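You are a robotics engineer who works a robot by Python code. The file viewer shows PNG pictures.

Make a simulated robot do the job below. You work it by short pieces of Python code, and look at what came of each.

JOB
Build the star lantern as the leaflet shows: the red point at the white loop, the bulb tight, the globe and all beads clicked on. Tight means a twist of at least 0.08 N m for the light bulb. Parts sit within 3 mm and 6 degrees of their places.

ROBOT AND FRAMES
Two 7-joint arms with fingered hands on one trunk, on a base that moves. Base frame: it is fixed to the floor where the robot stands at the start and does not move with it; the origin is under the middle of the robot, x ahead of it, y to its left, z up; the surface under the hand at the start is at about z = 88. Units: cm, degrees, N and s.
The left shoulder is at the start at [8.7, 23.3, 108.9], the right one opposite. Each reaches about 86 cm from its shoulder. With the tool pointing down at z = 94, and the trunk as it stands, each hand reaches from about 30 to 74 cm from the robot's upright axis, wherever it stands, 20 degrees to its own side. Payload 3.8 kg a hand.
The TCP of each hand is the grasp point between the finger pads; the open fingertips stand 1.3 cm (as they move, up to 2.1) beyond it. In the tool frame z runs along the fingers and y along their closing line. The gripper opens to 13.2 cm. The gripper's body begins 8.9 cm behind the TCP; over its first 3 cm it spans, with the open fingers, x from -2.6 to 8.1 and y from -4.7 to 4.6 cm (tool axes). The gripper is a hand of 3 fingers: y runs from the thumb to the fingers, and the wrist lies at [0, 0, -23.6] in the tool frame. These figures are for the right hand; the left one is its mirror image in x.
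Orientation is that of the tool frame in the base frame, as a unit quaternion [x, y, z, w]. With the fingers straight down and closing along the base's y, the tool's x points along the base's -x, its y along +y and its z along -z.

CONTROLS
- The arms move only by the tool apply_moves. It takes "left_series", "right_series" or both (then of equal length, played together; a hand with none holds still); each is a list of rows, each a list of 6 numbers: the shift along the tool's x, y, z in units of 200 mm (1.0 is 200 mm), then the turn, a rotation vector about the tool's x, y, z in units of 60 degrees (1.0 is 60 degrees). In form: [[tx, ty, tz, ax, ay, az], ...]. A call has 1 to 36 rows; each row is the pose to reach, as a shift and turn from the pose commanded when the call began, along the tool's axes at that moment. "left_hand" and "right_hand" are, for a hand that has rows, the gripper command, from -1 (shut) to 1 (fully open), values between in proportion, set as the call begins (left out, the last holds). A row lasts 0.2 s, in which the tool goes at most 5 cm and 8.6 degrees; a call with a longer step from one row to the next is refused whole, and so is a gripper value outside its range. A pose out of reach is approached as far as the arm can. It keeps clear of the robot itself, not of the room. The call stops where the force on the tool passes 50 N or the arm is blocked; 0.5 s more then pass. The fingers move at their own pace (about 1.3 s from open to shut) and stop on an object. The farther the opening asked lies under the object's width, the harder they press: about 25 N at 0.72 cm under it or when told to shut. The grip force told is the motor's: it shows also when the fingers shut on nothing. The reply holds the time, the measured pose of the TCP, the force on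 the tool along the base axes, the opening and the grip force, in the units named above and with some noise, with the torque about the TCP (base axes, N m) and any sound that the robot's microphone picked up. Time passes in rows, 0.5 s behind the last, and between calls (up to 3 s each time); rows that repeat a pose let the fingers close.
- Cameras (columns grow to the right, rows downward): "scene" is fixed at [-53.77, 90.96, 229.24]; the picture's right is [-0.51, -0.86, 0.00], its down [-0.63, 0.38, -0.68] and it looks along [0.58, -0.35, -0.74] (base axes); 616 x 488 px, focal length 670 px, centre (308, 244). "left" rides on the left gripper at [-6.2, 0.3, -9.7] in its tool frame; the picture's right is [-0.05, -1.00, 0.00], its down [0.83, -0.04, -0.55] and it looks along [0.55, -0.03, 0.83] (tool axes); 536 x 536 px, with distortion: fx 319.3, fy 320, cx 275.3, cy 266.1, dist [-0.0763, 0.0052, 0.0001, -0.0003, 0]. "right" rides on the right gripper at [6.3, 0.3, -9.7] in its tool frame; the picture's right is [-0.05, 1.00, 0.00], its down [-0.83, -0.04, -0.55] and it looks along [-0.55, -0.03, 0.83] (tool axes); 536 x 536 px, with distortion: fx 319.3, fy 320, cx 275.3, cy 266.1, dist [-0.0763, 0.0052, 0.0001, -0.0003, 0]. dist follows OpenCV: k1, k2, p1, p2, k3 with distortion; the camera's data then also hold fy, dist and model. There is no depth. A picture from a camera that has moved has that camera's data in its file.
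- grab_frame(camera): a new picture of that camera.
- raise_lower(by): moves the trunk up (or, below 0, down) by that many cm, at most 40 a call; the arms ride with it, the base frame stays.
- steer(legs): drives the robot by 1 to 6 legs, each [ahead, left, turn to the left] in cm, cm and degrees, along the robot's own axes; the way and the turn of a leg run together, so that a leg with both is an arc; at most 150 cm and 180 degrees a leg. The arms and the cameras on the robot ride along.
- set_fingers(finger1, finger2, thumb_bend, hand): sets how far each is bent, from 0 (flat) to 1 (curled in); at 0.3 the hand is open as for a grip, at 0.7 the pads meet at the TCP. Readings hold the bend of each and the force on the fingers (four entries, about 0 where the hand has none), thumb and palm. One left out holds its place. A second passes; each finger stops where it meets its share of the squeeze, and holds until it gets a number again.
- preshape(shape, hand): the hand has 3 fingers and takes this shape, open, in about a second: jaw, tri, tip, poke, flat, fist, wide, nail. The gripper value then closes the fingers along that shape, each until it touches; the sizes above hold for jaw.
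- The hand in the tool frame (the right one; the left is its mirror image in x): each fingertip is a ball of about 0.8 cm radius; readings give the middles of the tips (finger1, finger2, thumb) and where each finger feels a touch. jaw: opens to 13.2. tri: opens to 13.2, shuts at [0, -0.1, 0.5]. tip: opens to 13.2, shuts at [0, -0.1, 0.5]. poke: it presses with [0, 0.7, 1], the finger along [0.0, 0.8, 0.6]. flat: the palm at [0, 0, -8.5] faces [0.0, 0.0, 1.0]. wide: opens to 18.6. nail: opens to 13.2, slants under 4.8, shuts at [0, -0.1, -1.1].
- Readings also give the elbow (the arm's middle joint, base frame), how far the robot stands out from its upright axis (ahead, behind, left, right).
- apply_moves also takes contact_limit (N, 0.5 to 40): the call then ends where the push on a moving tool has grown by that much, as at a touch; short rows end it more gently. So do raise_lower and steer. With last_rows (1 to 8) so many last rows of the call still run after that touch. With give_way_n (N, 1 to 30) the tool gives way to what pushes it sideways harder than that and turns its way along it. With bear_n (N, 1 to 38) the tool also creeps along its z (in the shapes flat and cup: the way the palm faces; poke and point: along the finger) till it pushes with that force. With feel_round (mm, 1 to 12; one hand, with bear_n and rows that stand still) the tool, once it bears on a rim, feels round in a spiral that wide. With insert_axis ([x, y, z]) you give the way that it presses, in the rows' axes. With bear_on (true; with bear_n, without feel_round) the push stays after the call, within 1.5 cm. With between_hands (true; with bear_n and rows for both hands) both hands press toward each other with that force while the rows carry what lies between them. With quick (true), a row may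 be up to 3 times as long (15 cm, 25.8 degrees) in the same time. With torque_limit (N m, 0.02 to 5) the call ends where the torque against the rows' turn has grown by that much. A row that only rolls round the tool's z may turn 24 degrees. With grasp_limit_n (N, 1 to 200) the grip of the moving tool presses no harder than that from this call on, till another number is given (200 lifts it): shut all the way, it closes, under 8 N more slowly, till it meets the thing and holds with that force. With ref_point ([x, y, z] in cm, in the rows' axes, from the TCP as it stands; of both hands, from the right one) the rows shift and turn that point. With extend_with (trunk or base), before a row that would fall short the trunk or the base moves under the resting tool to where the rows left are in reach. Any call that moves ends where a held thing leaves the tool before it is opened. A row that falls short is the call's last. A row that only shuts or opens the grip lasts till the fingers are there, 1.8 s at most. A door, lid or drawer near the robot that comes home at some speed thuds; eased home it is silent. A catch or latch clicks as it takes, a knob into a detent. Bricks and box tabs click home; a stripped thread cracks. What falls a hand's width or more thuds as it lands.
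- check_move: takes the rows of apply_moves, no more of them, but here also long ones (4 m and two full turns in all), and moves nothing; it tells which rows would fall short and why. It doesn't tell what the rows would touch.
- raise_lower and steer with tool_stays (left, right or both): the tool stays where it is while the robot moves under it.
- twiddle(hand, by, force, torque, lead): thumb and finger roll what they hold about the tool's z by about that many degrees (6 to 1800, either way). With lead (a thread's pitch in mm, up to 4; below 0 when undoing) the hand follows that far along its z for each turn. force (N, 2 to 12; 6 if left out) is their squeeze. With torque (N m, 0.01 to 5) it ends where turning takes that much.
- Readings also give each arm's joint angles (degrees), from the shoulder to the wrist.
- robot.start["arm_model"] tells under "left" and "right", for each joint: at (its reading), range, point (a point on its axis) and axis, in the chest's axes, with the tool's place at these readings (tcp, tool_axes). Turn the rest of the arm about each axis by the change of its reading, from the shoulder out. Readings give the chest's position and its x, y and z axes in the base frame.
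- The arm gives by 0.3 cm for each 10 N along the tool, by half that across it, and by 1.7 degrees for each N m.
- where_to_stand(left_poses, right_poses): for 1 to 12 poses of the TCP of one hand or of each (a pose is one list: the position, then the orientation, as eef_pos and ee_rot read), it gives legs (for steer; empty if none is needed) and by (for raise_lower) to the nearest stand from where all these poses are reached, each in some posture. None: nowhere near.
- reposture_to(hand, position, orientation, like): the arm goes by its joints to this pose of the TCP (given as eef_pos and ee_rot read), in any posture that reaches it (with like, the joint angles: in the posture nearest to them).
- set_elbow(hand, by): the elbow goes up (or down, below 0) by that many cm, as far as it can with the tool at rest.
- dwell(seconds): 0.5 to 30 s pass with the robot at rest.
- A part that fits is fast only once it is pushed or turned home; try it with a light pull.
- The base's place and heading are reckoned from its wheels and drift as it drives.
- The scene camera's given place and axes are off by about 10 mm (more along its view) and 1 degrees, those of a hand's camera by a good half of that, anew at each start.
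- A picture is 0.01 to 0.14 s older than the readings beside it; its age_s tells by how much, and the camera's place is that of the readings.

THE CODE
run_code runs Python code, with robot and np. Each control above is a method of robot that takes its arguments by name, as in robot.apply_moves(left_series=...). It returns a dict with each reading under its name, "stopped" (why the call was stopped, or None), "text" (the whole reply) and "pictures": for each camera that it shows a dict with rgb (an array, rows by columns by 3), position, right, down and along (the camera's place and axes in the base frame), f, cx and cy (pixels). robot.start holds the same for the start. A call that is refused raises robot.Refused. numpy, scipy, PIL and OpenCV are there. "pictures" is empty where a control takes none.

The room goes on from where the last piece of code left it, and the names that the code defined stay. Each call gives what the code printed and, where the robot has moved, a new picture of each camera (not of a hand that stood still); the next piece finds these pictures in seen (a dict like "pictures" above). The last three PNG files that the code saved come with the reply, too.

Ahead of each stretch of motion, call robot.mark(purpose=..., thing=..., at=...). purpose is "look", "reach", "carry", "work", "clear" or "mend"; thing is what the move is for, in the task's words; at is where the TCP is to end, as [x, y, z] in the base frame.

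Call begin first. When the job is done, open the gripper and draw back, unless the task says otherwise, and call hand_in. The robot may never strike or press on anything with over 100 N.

Request:
begin()

```text
The code runs in /workdir/runs/start0.
t: 0.0
left_eef_pos: [50.22, 34.07, 111.8]
left_ee_rot: [0.0, 1.0, 0.0, 0.0]
left_contact_force: [0.5, 0.2, 0.1]
left_torque: [0.03, -0.02, -0.03]
left_opening: 13.18
left_grasp_force: 0.1
left_shape: jaw
left_bend: [0.3, 0.3, 0.3]
left_finger forces: [0.1, 0.0, 0.0, 0.1, 0.0, 0.0]
left_fingertips: [[-1.23, 7.44, 0.44], [1.31, 7.47, 0.51], [0.02, -7.46, 0.4]]
left_joint angles: [136.5, 83.2, -76.7, 82.4, -69.8, 115.2, -56.0]
left_elbow: [26.76, 46.77, 121.75]
right_eef_pos: [50.11, -7.45, 108.26]
right_ee_rot: [-0.001, 1.0, 0.0, 0.0]
right_contact_force: [0.2, 0.7, -0.3]
right_torque: [0.02, 0.0, 0.02]
right_opening: 13.19
right_grasp_force: 0.1
right_shape: jaw
right_bend: [0.3, 0.3, 0.3]
right_finger forces: [0.1, 0.0, 0.0, 0.1, 0.1, 0.0]
right_fingertips: [[1.22, 7.42, 0.47], [-1.23, 7.45, 0.51], [0.01, -7.52, 0.39]]
right_joint angles: [127.4, 47.9, -56.9, 83.8, 104.6, -115.2, -19.7]
right_elbow: [38.48, -31.4, 118.58]
trunk travel left (down, up): [-37.5, 10.7]
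robot x, y, heading: [-0.05, 0.14, -0.3]
stands out: [59.0, 28.0, 53.5, 38.9]
chest position: [4.07, -0.06, 107.4]
chest axes: [[0.8929, 0.0, -0.4503], [0.0, 1.0, 0.0], [0.4503, 0.0, 0.8929]]
at 0 s; pictures: scene, right, left
```

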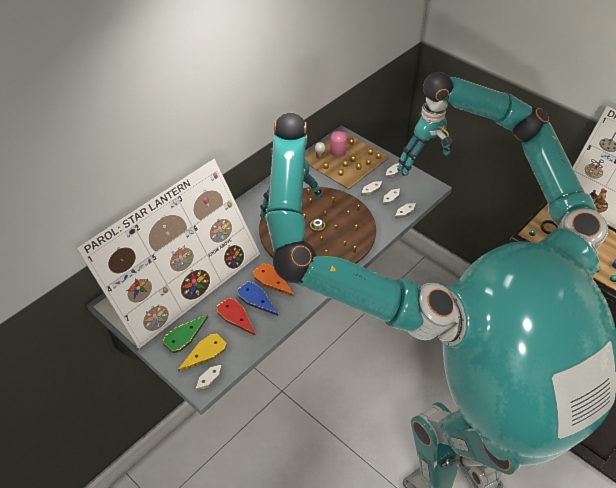

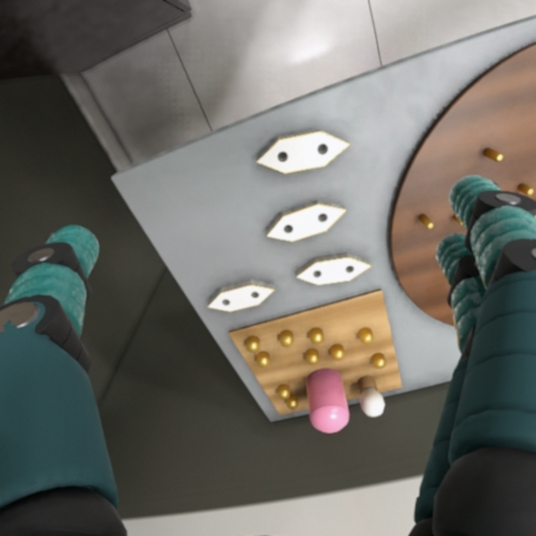

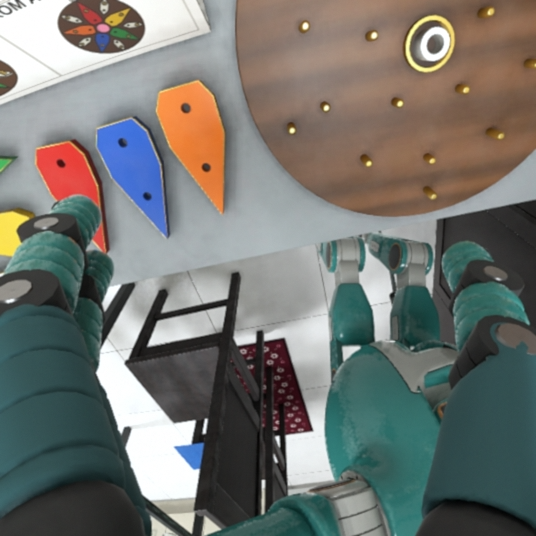

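```python
from PIL import Image
import cv2, json
S=robot.start
print(S.keys())
for k,v in S['pictures'].items():
    print(k,{a:(b if a!='rgb' else b.shape) for a,b in v.items()})
print(S['arm_model'])
def save(img,name,crop=None,scale=3):
    im=Image.fromarray(img)
    if crop: im=im.crop(crop)
    im=im.resize((int(im.width*scale),int(im.height*scale)),Image.LANCZOS)
    im.save(name)
sc=S['pictures']['scene']['rgb']
save(sc,'a.png',(70,150,270,350),6)
save(sc,'b.png',(240,110,460,300),6)
save(S['pictures']['left']['rgb'],'c.png',None,2.5)
```

```text
dict_keys(['stopped', 'text', 't', 'left_eef_pos', 'left_ee_rot', 'left_contact_force', 'left_torque', 'left_opening', 'left_grasp_force', 'left_shape', 'left_bend', 'left_finger forces', 'left_fingertips', 'left_joint angles', 'left_elbow', 'right_eef_pos', 'right_ee_rot', 'right_contact_force', 'right_torque', 'right_opening', 'right_grasp_force', 'right_shape', 'right_bend', 'right_finger forces', 'right_fingertips', 'right_joint angles', 'right_elbow', 'trunk travel left (down, up)', 'robot x, y, heading', 'stands out', 'chest position', 'chest axes', 'pictures', 'arm_model'])
scene {'position': array([-53.77,  90.96, 229.24]), 'right': array([-0.5134, -0.8582,  0.    ]), 'down': array([-0.6312,  0.3776, -0.6775]), 'along': array([ 0.5814, -0.3478, -0.7355]), 'f': 670.4, 'cx': 308.0, 'cy': 244.0, 'age_s': 0.066, 'rgb': (488, 616, 3)}
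right {'position': array([ 43.74,  -6.9 , 117.92]), 'right': array([5.100e-02, 9.987e-01, 2.000e-04]), 'down': array([ 0.8307, -0.0425,  0.5552]), 'along': array([ 0.5544, -0.028 , -0.8317]), 'f': 319.3, 'cx': 275.3, 'cy': 266.1, 'fy': 320.0, 'dist': array([-0.0763,  0.0052,  0.0001, -0.0003,  0.    ]), 'model': 'radial', 'age_s': 0.029, 'rgb': (536, 536, 3)}
left {'position': array([ 56.48,  34.7 , 121.61]), 'right': array([ 5.360e-02, -9.986e-01,  2.000e-04]), 'down': array([-0.8306, -0.0445,  0.5551]), 'along': array([-0.5543, -0.0298, -0.8318]), 'f': 319.3, 'cx': 275.3, 'cy': 266.1, 'fy': 320.0, 'dist': array([-0.0763,  0.0052,  0.0001, -0.0003,  0.    ]), 'model': 'radial', 'age_s': 0.035, 'rgb': (536, 536, 3)}
{'left': {'at': [136.49, 83.16, -76.69, 82.36, -69.78, 115.16, -55.96], 'range': [[-66.0, 170.0], [-23.0, 147.0], [-147.0, 147.0], [2.0, 144.0], [-164.0, 164.0], [-115.0, 115.0], [-172.0, 172.0]], 'point': [[2.0, 17.39, 0.0], [3.4, 23.25, 3.36], [6.12, 30.85, 8.7], [13.76, 46.75, 23.08], [18.96, 44.47, 31.28], [28.64, 34.23, 45.81], [31.12, 34.23, 40.9]], 'axis': [[0.0, -0.9553, -0.2955], [-0.7252, -0.2035, 0.6578], [-0.2804, -0.7853, -0.552], [0.8505, 0.0634, -0.5221], [-0.4783, 0.506, -0.7178], [0.4992, 0.8291, 0.2518], [-0.4506, 0.0002, 0.8927]], 'slides': [False, False, False, False, False, False, False], 'tcp': [39.29, 34.23, 24.71], 'tool_axes': [[-0.8927, -0.0008, -0.4506], [-0.0007, 1.0, -0.0005], [0.4506, -0.0002, -0.8927]]}, 'right': {'at': [127.39, 47.94, -56.89, 83.84, 104.64, -115.17, -19.73], 'range': [[-66.0, 170.0], [-23.0, 147.0], [-147.0, 147.0], [2.0, 144.0], [-164.0, 164.0], [-115.0, 115.0], [-172.0, 172.0]], 'point': [[2.0, -17.39, 0.0], [3.62, -23.32, 3.13], [10.23, -26.56, 9.42], [25.66, -31.46, 25.41], [28.44, -24.61, 32.1], [30.1, -7.37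, 42.58], [32.58, -7.37, 37.66]], 'axis': [[0.0, -0.9553, 0.2955], [0.6073, -0.2348, -0.759], [0.6828, -0.3342, 0.6497], [-0.7306, -0.3019, 0.6125], [0.0818, 0.8518, 0.5174], [0.8406, -0.3379, 0.4234], [0.4499, 0.0001, -0.8931]], 'slides': [False, False, False, False, False, False, False], 'tcp': [40.73, -7.37, 21.47], 'tool_axes': [[-0.8931, 0.0004, -0.4499], [0.0004, 1.0, 0.0002], [0.4499, 0.0001, -0.8931]]}}
at 0 s; pictures: a.png, b.png, c.png
```

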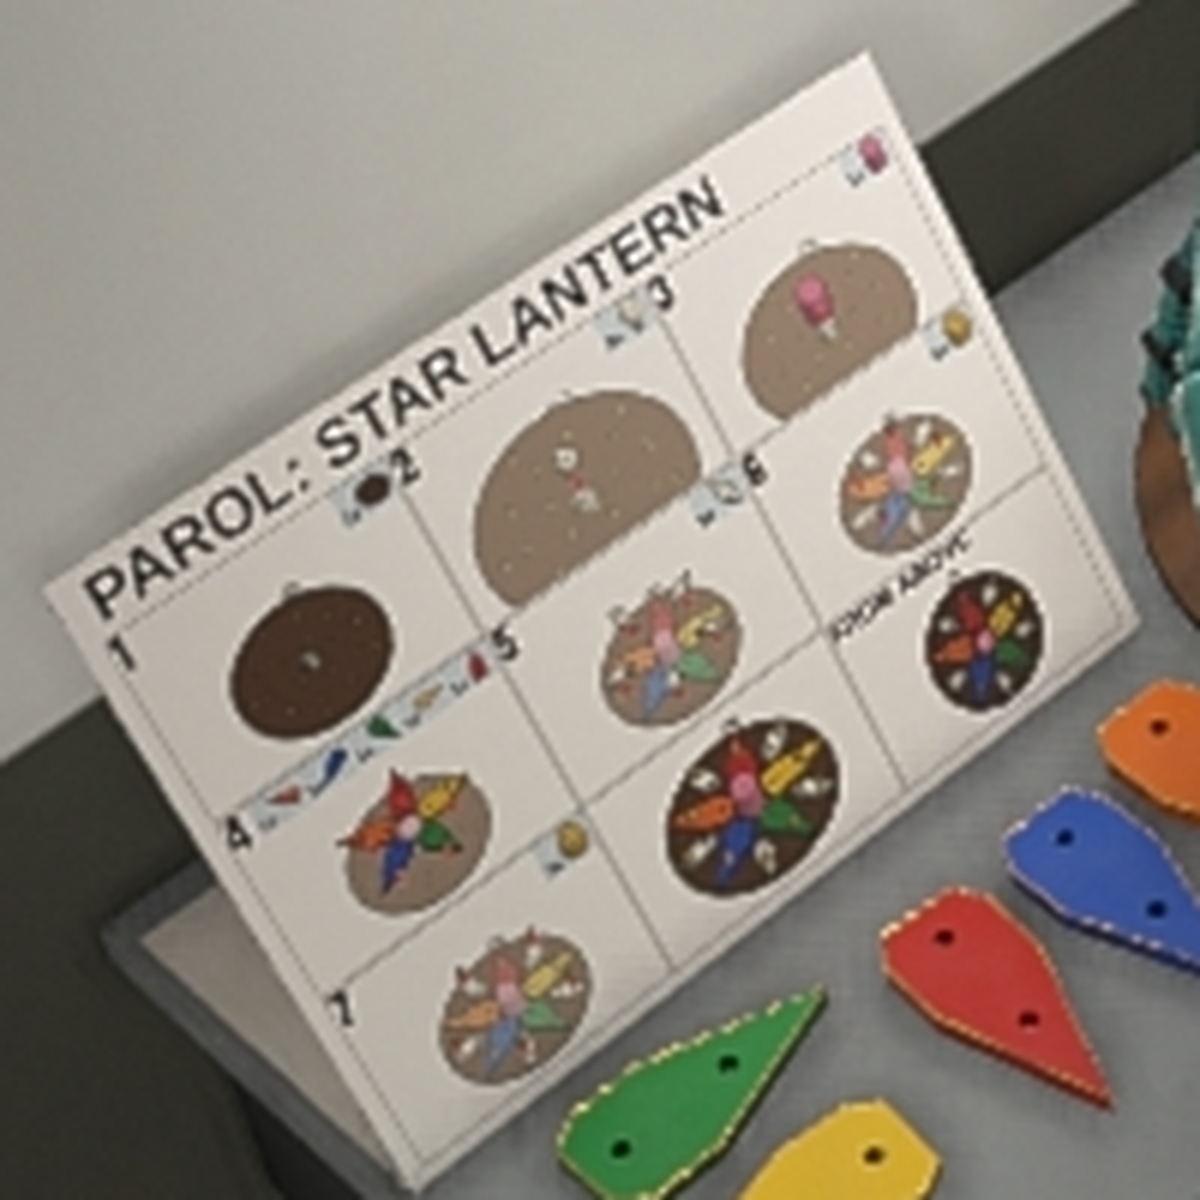

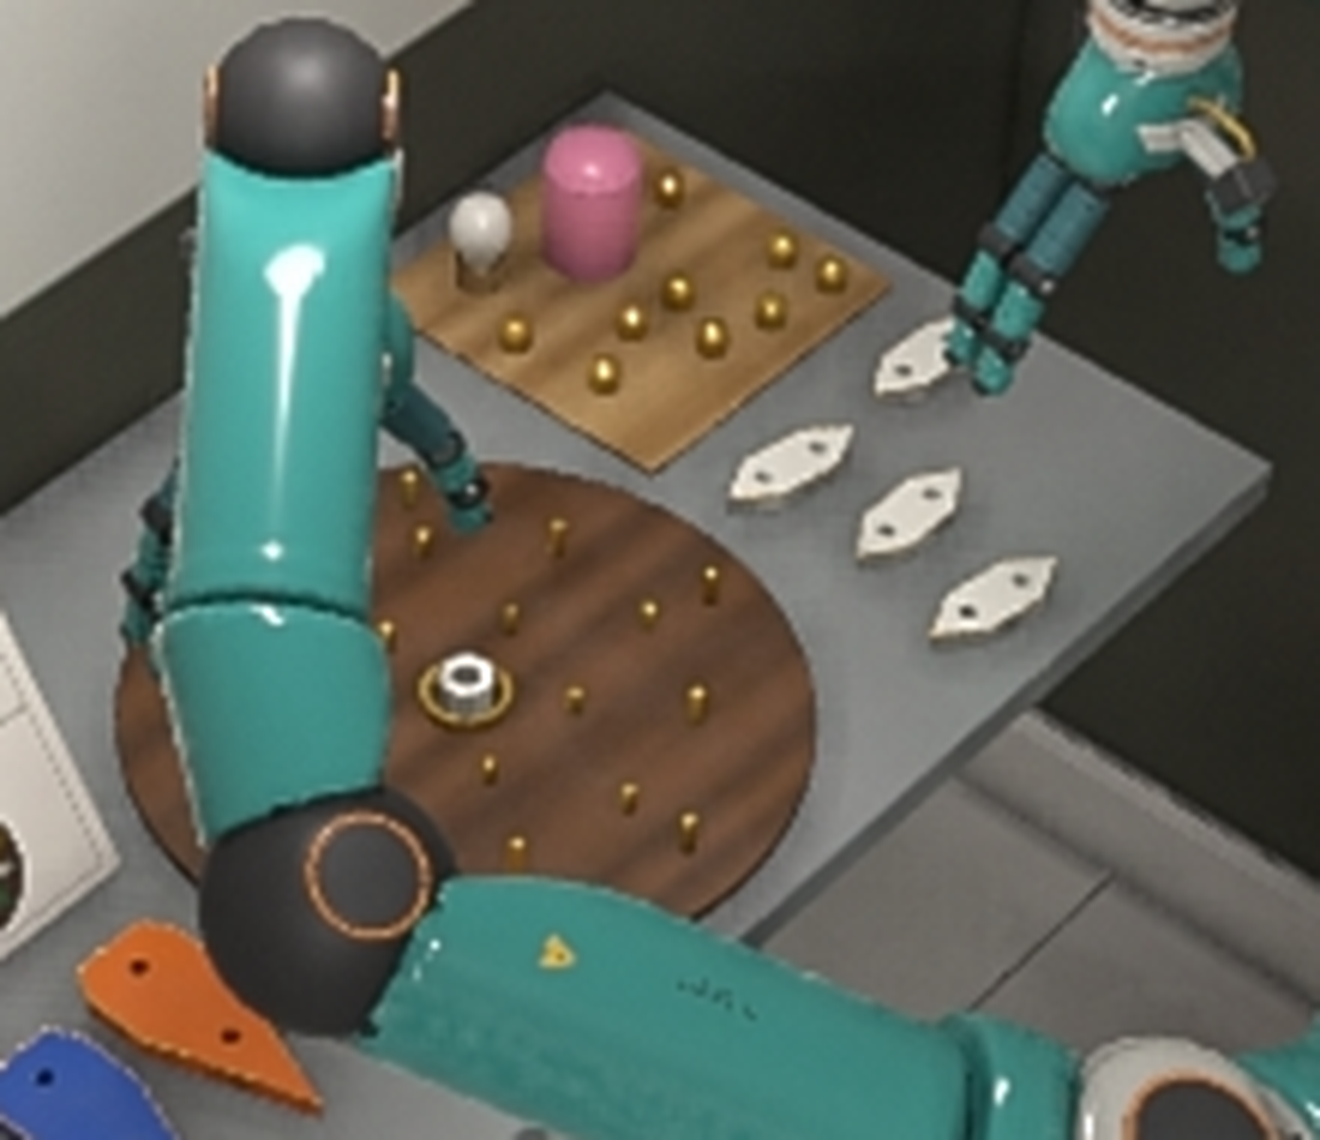

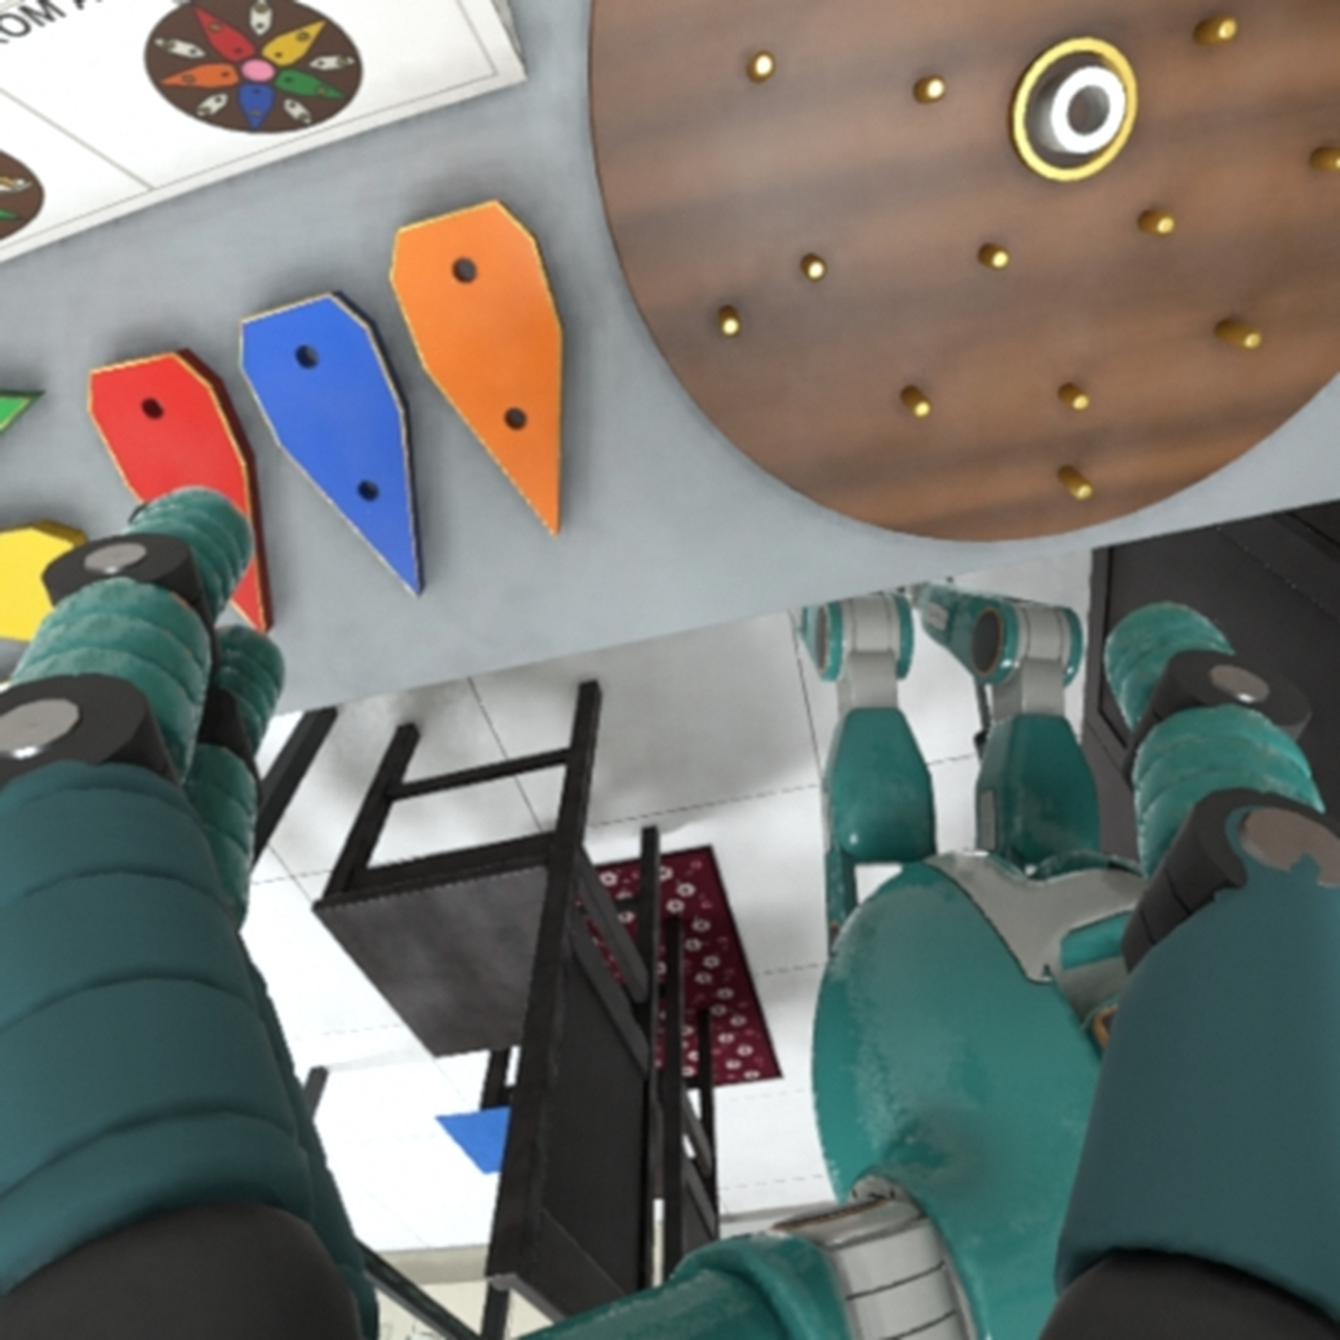

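```python
def avg(cam,n=8):
    fr=[]
    for i in range(n):
        r=robot.grab_frame(camera=cam)
        p=r['pictures'][cam]
        fr.append(p['rgb'].astype(np.float32))
    q=dict(p); q['rgb']=np.clip(np.mean(fr,0)+.5,0,255).astype(np.uint8); q['f32']=np.mean(fr,0)
    return q
P0={c:avg(c,6) for c in ['scene','left','right']}
sc=P0['scene']['rgb']
src=np.float32([[70+45/6,150+585/6],[70+866/6,150+52/6],[70+1137/6,150+628/6],[70+412/6,150+1190/6]])-0.5
W,H=1500,1100
dst=np.float32([[0,0],[W,0],[W,H],[0,H]])
M=cv2.getPerspectiveTransform(src,dst)
w=cv2.warpPerspective(sc,M,(W,H),flags=cv2.INTER_LANCZOS4)
Image.fromarray(w).save('a.png')
save(P0['right']['rgb'],'b.png',(190,100,440,450),4)
save(P0['left']['rgb'],'c.png',(0,0,220,110),6)
print(robot.grab_frame(camera='scene')['text'])
```

```text
taken
at 0 s; pictures: a.png, b.png, c.png
```

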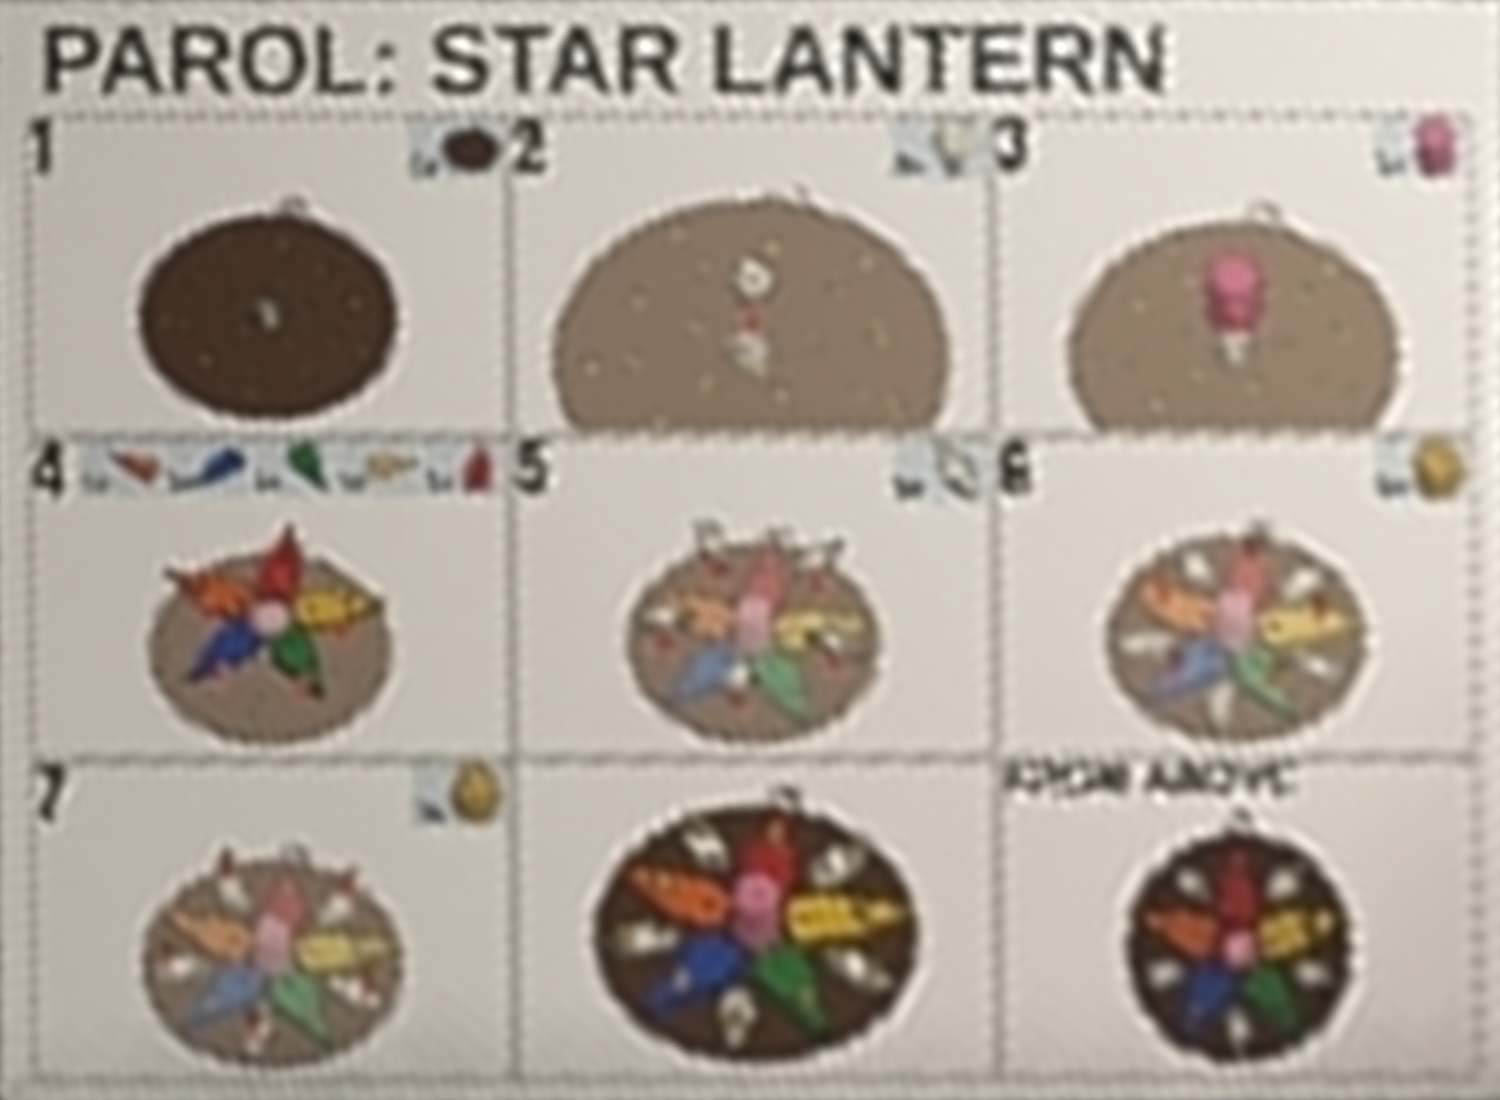

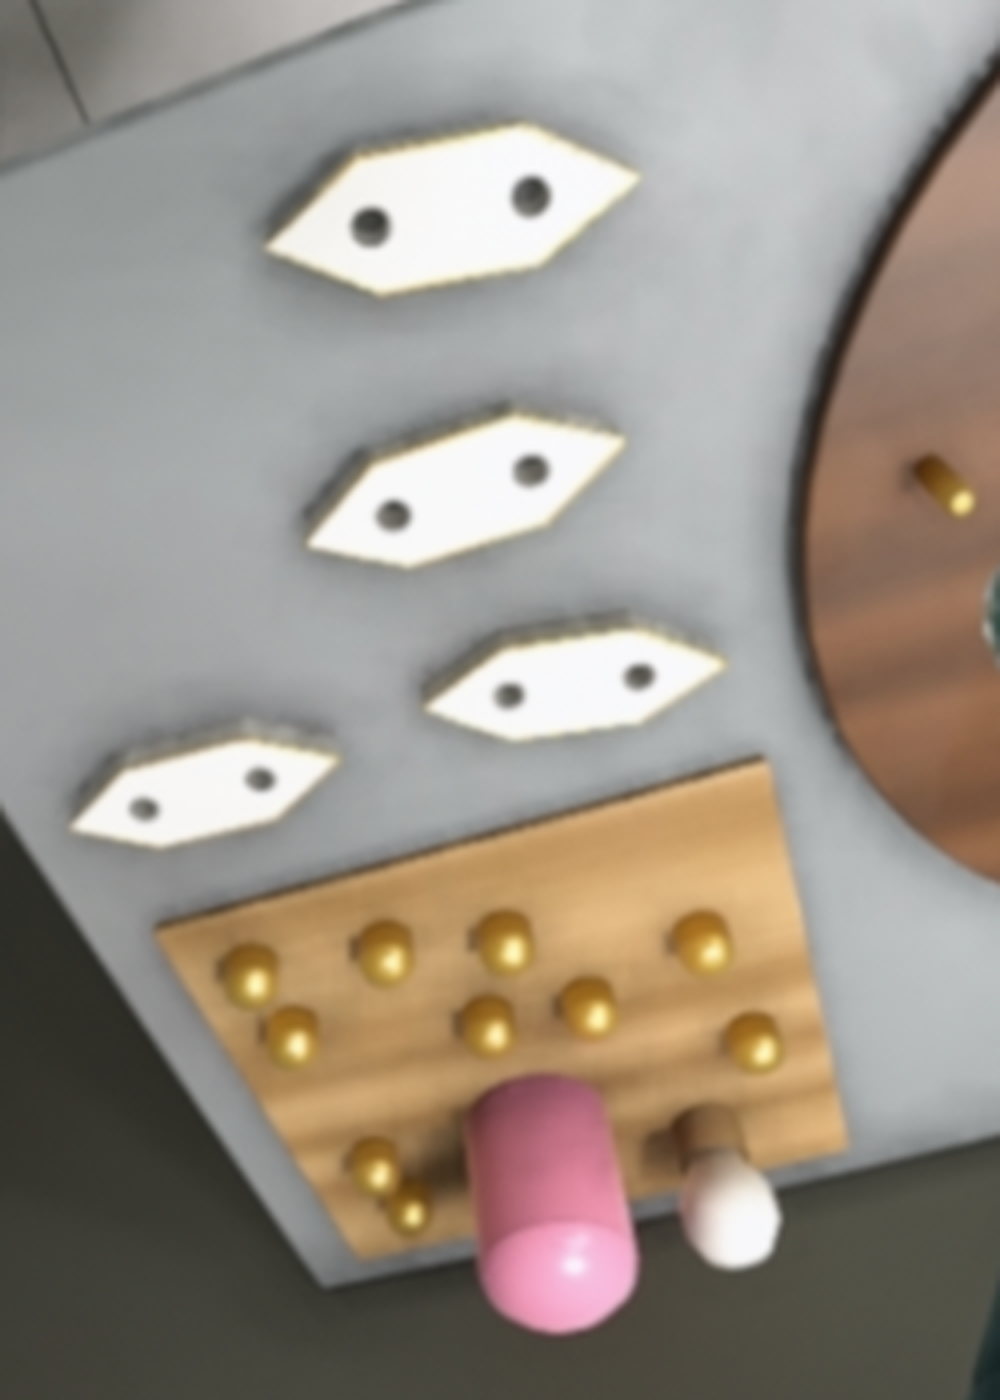

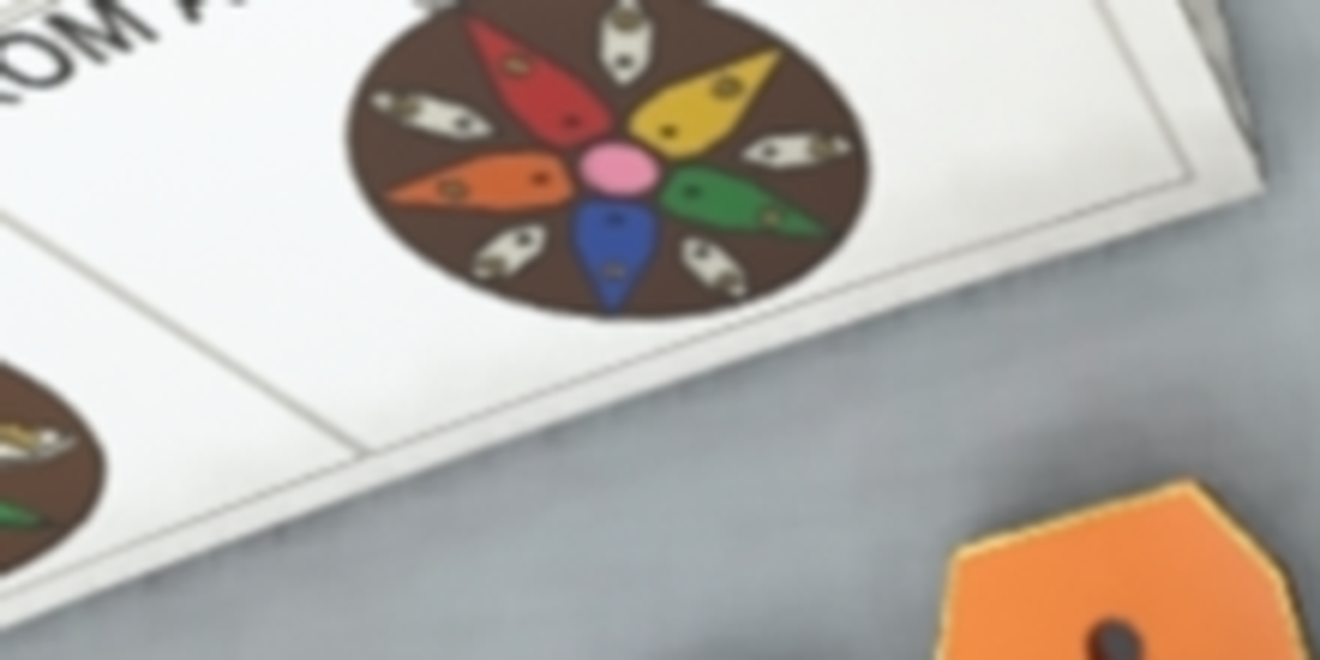

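```python
from scipy.spatial.transform import Rotation as Rot
from scipy.optimize import least_squares
def camR(p): return np.array([p['right'],p['down'],p['along']]).T
def proj(p,X):
    X=np.atleast_2d(X).astype(float)
    c=(X-p['position'])@camR(p)
    x=c[:,0]/c[:,2];y=c[:,1]/c[:,2]
    if 'dist' in p:
        k1,k2,p1,p2,k3=p['dist']; r2=x*x+y*y
        d=1+k1*r2+k2*r2**2
        x,y=x*d+2*p1*x*y+p2*(r2+2*x*x), y*d+p1*(r2+2*y*y)+2*p2*x*y
    return np.stack([p['f']*x+p['cx'],p.get('fy',p['f'])*y+p['cy']],1)
def ray(p,uv):
    uv=np.atleast_2d(uv).astype(float)
    K=np.array([[p['f'],0,p['cx']],[0,p.get('fy',p['f']),p['cy']],[0,0,1]])
    n=cv2.undistortPointsIter(uv.reshape(-1,1,2),K,np.array(p.get('dist',np.zeros(5)),float),None,None,(cv2.TERM_CRITERIA_COUNT,30,0)).reshape(-1,2)
    d=np.c_[n,np.ones(len(n))]@camR(p).T
    return d/np.linalg.norm(d,axis=1,keepdims=True)
def onz(p,uv,z):
    d=ray(p,uv); t=(z-p['position'][2])/d[:,2]
    return p['position']+d*t[:,None]
def ortho(p,x0,x1,y0,y1,z,s=10,grid=5):
    # picture: up=+x, left=+y
    xs=x1-(np.arange(int((x1-x0)*s))+.5)/s; ys=y1-(np.arange(int((y1-y0)*s))+.5)/s
    X,Y=np.meshgrid(xs,ys,indexing='ij')
    Pw=np.stack([X.ravel(),Y.ravel(),np.full(X.size,z)],1)
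    uv=proj(p,Pw)
    c=(Pw-p['position'])@camR(p)
    bad=(c[:,2]<=0)|((c[:,0]**2+c[:,1]**2)>2.5*c[:,2]**2)
    uv[bad]=-100
    uv=uv.reshape(X.shape+(2,)).astype(np.float32)
    im=cv2.remap(p['rgb'],uv[...,0],uv[...,1],cv2.INTER_CUBIC)
    if grid:
        for x in np.arange(np.ceil(x0/grid)*grid,x1,grid):
            r=int((x1-x)*s); im[r,::4]=(0,255,255); cv2.putText(im,'%g'%x,(2,r-2),0,0.45,(255,255,0),1)
        for y in np.arange(np.ceil(y0/grid)*grid,y1,grid):
            c_=min(int((y1-y)*s),im.shape[1]-1); im[::4,c_]=(0,255,255); cv2.putText(im,'%g'%y,(c_+2,12),0,0.45,(255,255,0),1)
    return im
for n,c in zip('abc',['scene','left','right']):
    Image.fromarray(ortho(P0[c],15,95,-35,90,88.5,12)).save(n+'.png')
```

```text
Traceback (most recent call last):
  File "code3", line 41, in <module>
    Image.fromarray(ortho(P0[c],15,95,-35,90,88.5,12)).save(n+'.png')
                    ~~~~~^^^^^^^^^^^^^^^^^^^^^^^^^^^^
  File "code3", line 36, in ortho
    r=int((x1-x)*s); im[r,::4]=(0,255,255); cv2.putText(im,'%g'%x,(2,r-2),0,0.45,(255,255,0),1)
                     ~~^^^^^^^
IndexError: index 960 is out of bounds for axis 0 with size 960
at 0 s; pictures: none, as the robot has not moved
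```

```python
def ortho(p,x0,x1,y0,y1,z,s=10,grid=5):
    xs=x1-(np.arange(int((x1-x0)*s))+.5)/s; ys=y1-(np.arange(int((y1-y0)*s))+.5)/s
    X,Y=np.meshgrid(xs,ys,indexing='ij')
    Pw=np.stack([X.ravel(),Y.ravel(),np.full(X.size,z)],1)
    uv=proj(p,Pw)
    c=(Pw-p['position'])@camR(p)
    bad=(c[:,2]<=0)|((c[:,0]**2+c[:,1]**2)>2.5*c[:,2]**2)
    uv[bad]=-100
    uv=uv.reshape(X.shape+(2,)).astype(np.float32)
    im=cv2.remap(p['rgb'],uv[...,0],uv[...,1],cv2.INTER_CUBIC)
    if grid:
        for x in np.arange(np.ceil(x0/grid)*grid,x1,grid):
            r=min(int((x1-x)*s),im.shape[0]-1); im[r,::4]=(0,255,255); cv2.putText(im,'%g'%x,(2,r-2),0,0.45,(255,255,0),1)
        for y in np.arange(np.ceil(y0/grid)*grid,y1,grid):
            c_=min(int((y1-y)*s),im.shape[1]-1); im[::4,c_]=(0,255,255); cv2.putText(im,'%g'%y,(c_+2,12),0,0.45,(255,255,0),1)
    return im
for n,c in zip('abc',['scene','left','right']):
    Image.fromarray(ortho(P0[c],15,95,-35,90,88.5,12)).save(n+'.png')
```

```text
at 0 s; pictures: a.png, b.png, c.png
```

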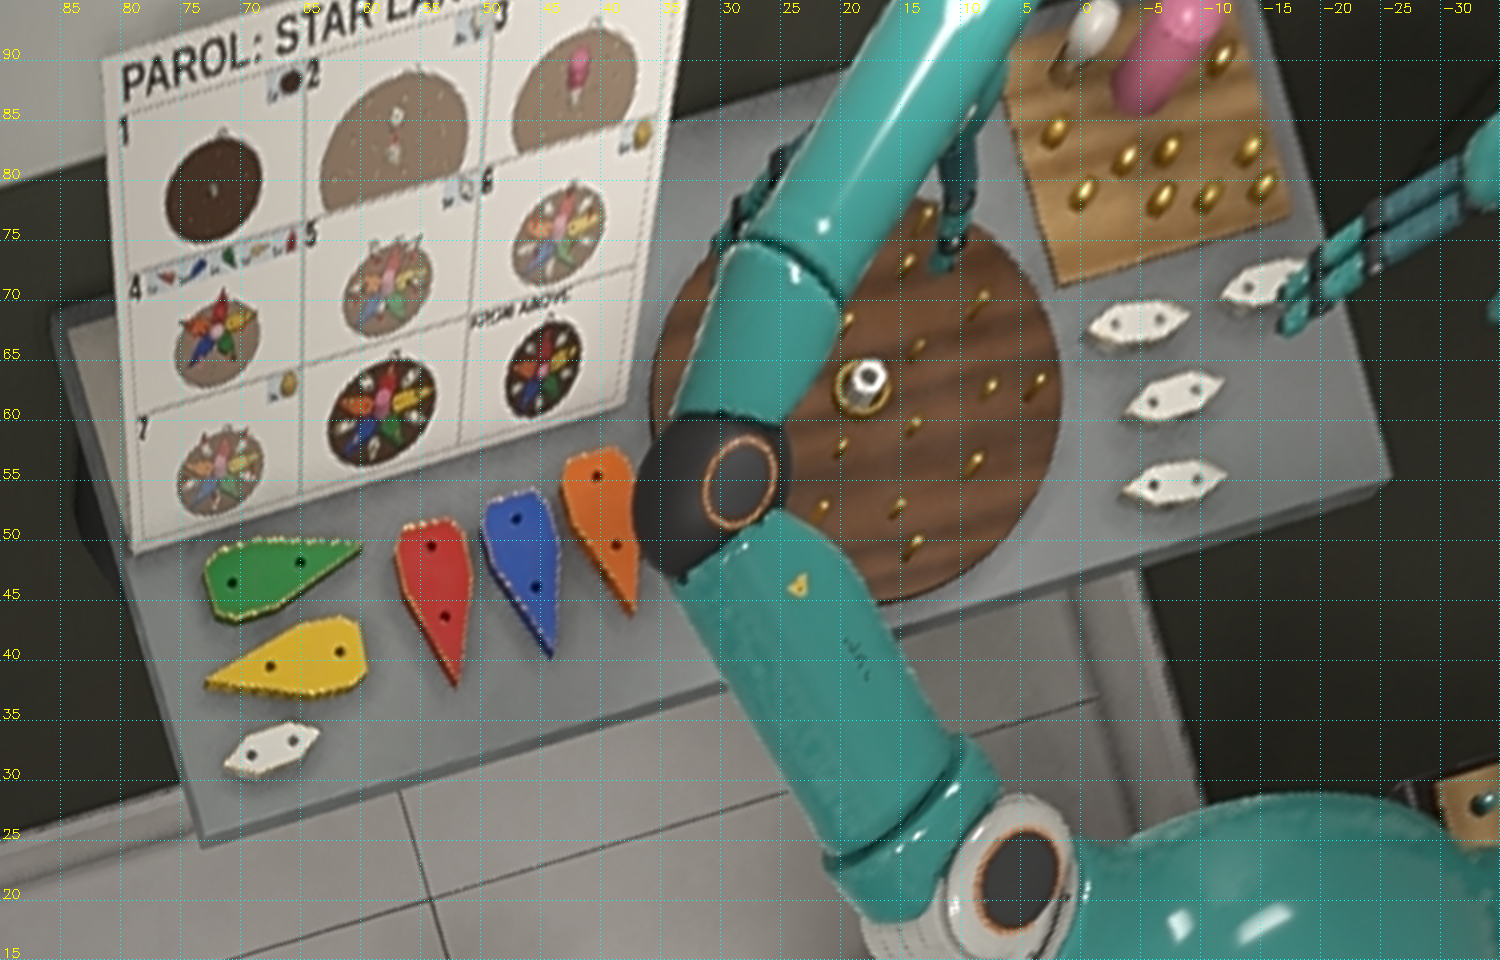

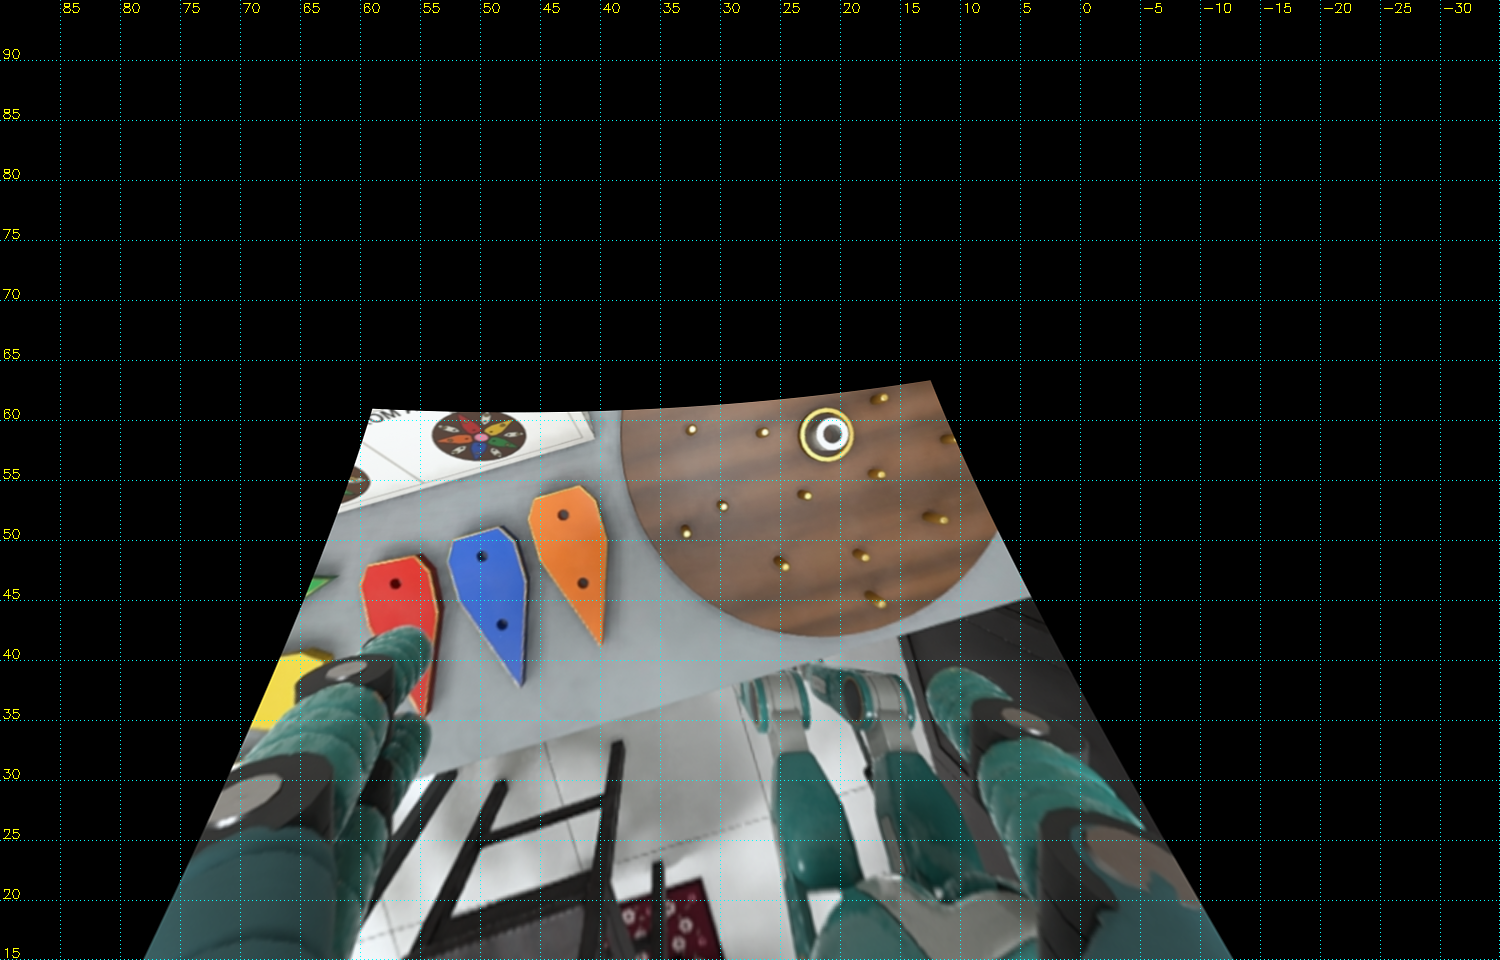

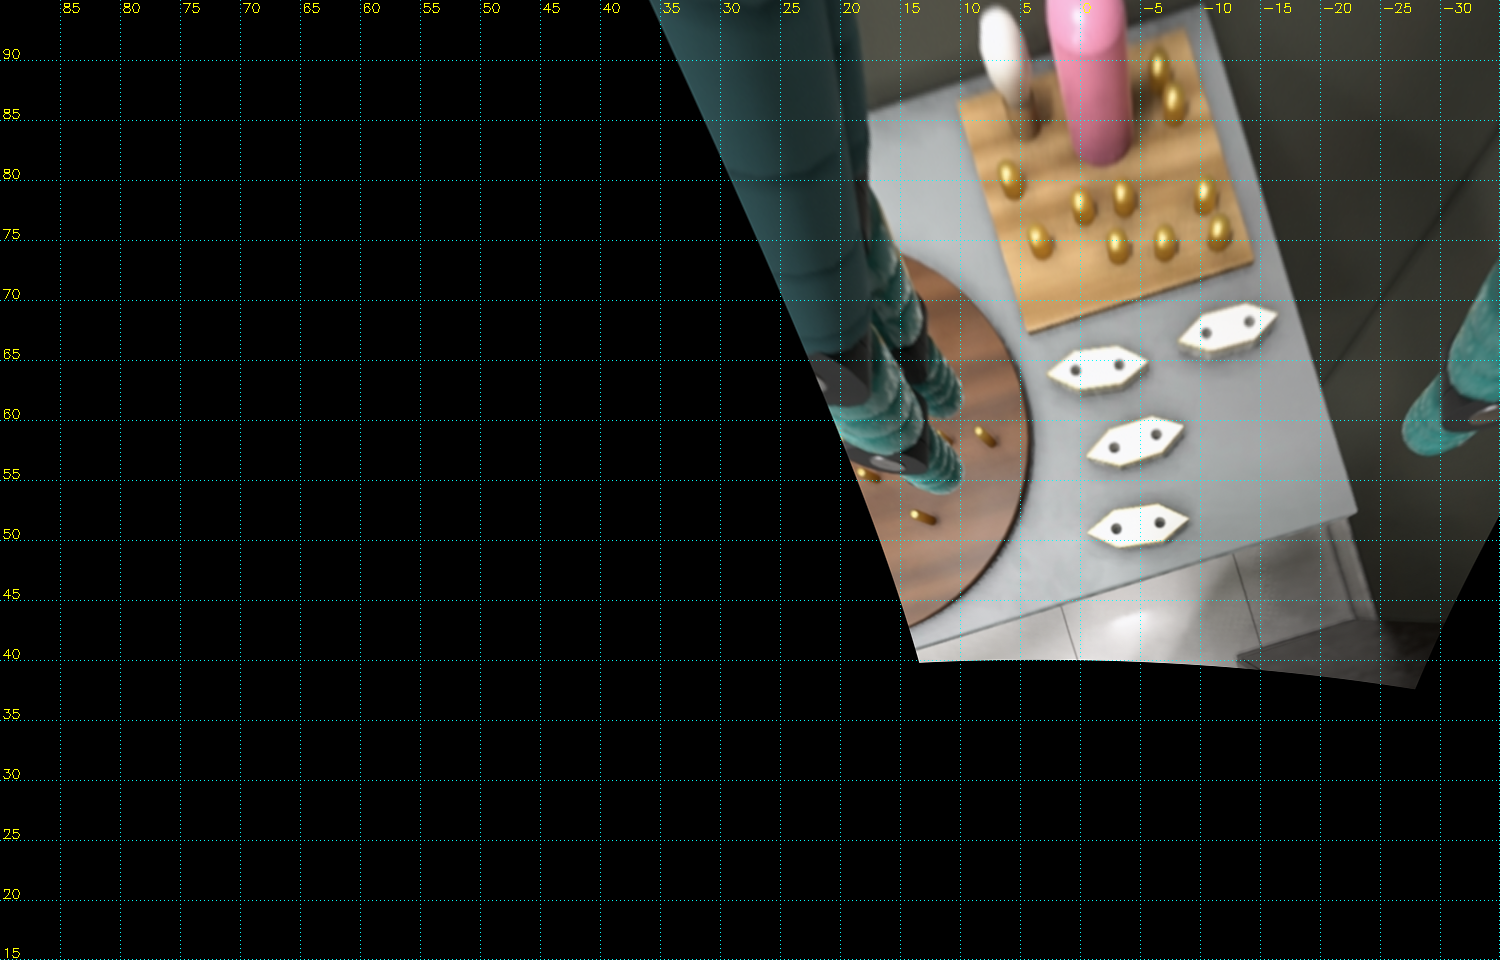

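```python
def Rdown(yaw):  # yaw 0: tool x=-X, y=+Y, z=-Z
    return Rot.from_euler('z',yaw,degrees=True)*Rot.from_quat([0,1,0,0])
def pose(x,y,z,yaw): return [x,y,z]+list(Rdown(yaw).as_quat())
r=robot.grab_frame(camera='left'); print(r.keys())
Rp=[pose(84.5,5,93,16),pose(84.5,5,102,16),pose(83.5,-1.5,103,16),pose(88,-6.5,90,16),pose(88,-6.5,100,16),pose(67.4,32.2,91,30),pose(51,32.8,91,30),pose(45.3,17.3,91,16),pose(58.8,21.2,104,16)]
Lp=[pose(44,71,89.5,106),pose(29,70,89.5,106),pose(37,67,89.5,106),pose(50,43,89.5,16),pose(65,23,90,16),pose(62,15,90,-56),pose(55,15,90,52),pose(62,15,100,-56)]
print(robot.where_to_stand(right_poses=Rp))
print(robot.where_to_stand(left_poses=Lp))
print(robot.where_to_stand(left_poses=Lp,right_poses=Rp))
save(P0['scene']['rgb'],'a.png',(380,100,616,488),3.5)
```

```text
dict_keys(['stopped', 'text', 'taken', 'pictures'])
{'stopped': None, 'text': 'legs: [[22.5, 7.5, 0.0], [0.0, 0.0, 30.0]]\nby: 0.0', 'legs': [[22.5, 7.5, 0.0], [0.0, 0.0, 30.0]], 'by': 0.0, 'pictures': {}}
{'stopped': None, 'text': 'legs: [[7.5, 7.5, 0.0]]\nby: 0.0', 'legs': [[7.5, 7.5, 0.0]], 'by': 0.0, 'pictures': {}}
{'stopped': None, 'text': 'legs: [[22.5, 7.5, 0.0], [0.0, 0.0, 30.0]]\nby: 10.0', 'legs': [[22.5, 7.5, 0.0], [0.0, 0.0, 30.0]], 'by': 10.0, 'pictures': {}}
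at 0 s; pictures: scene, a.png
```

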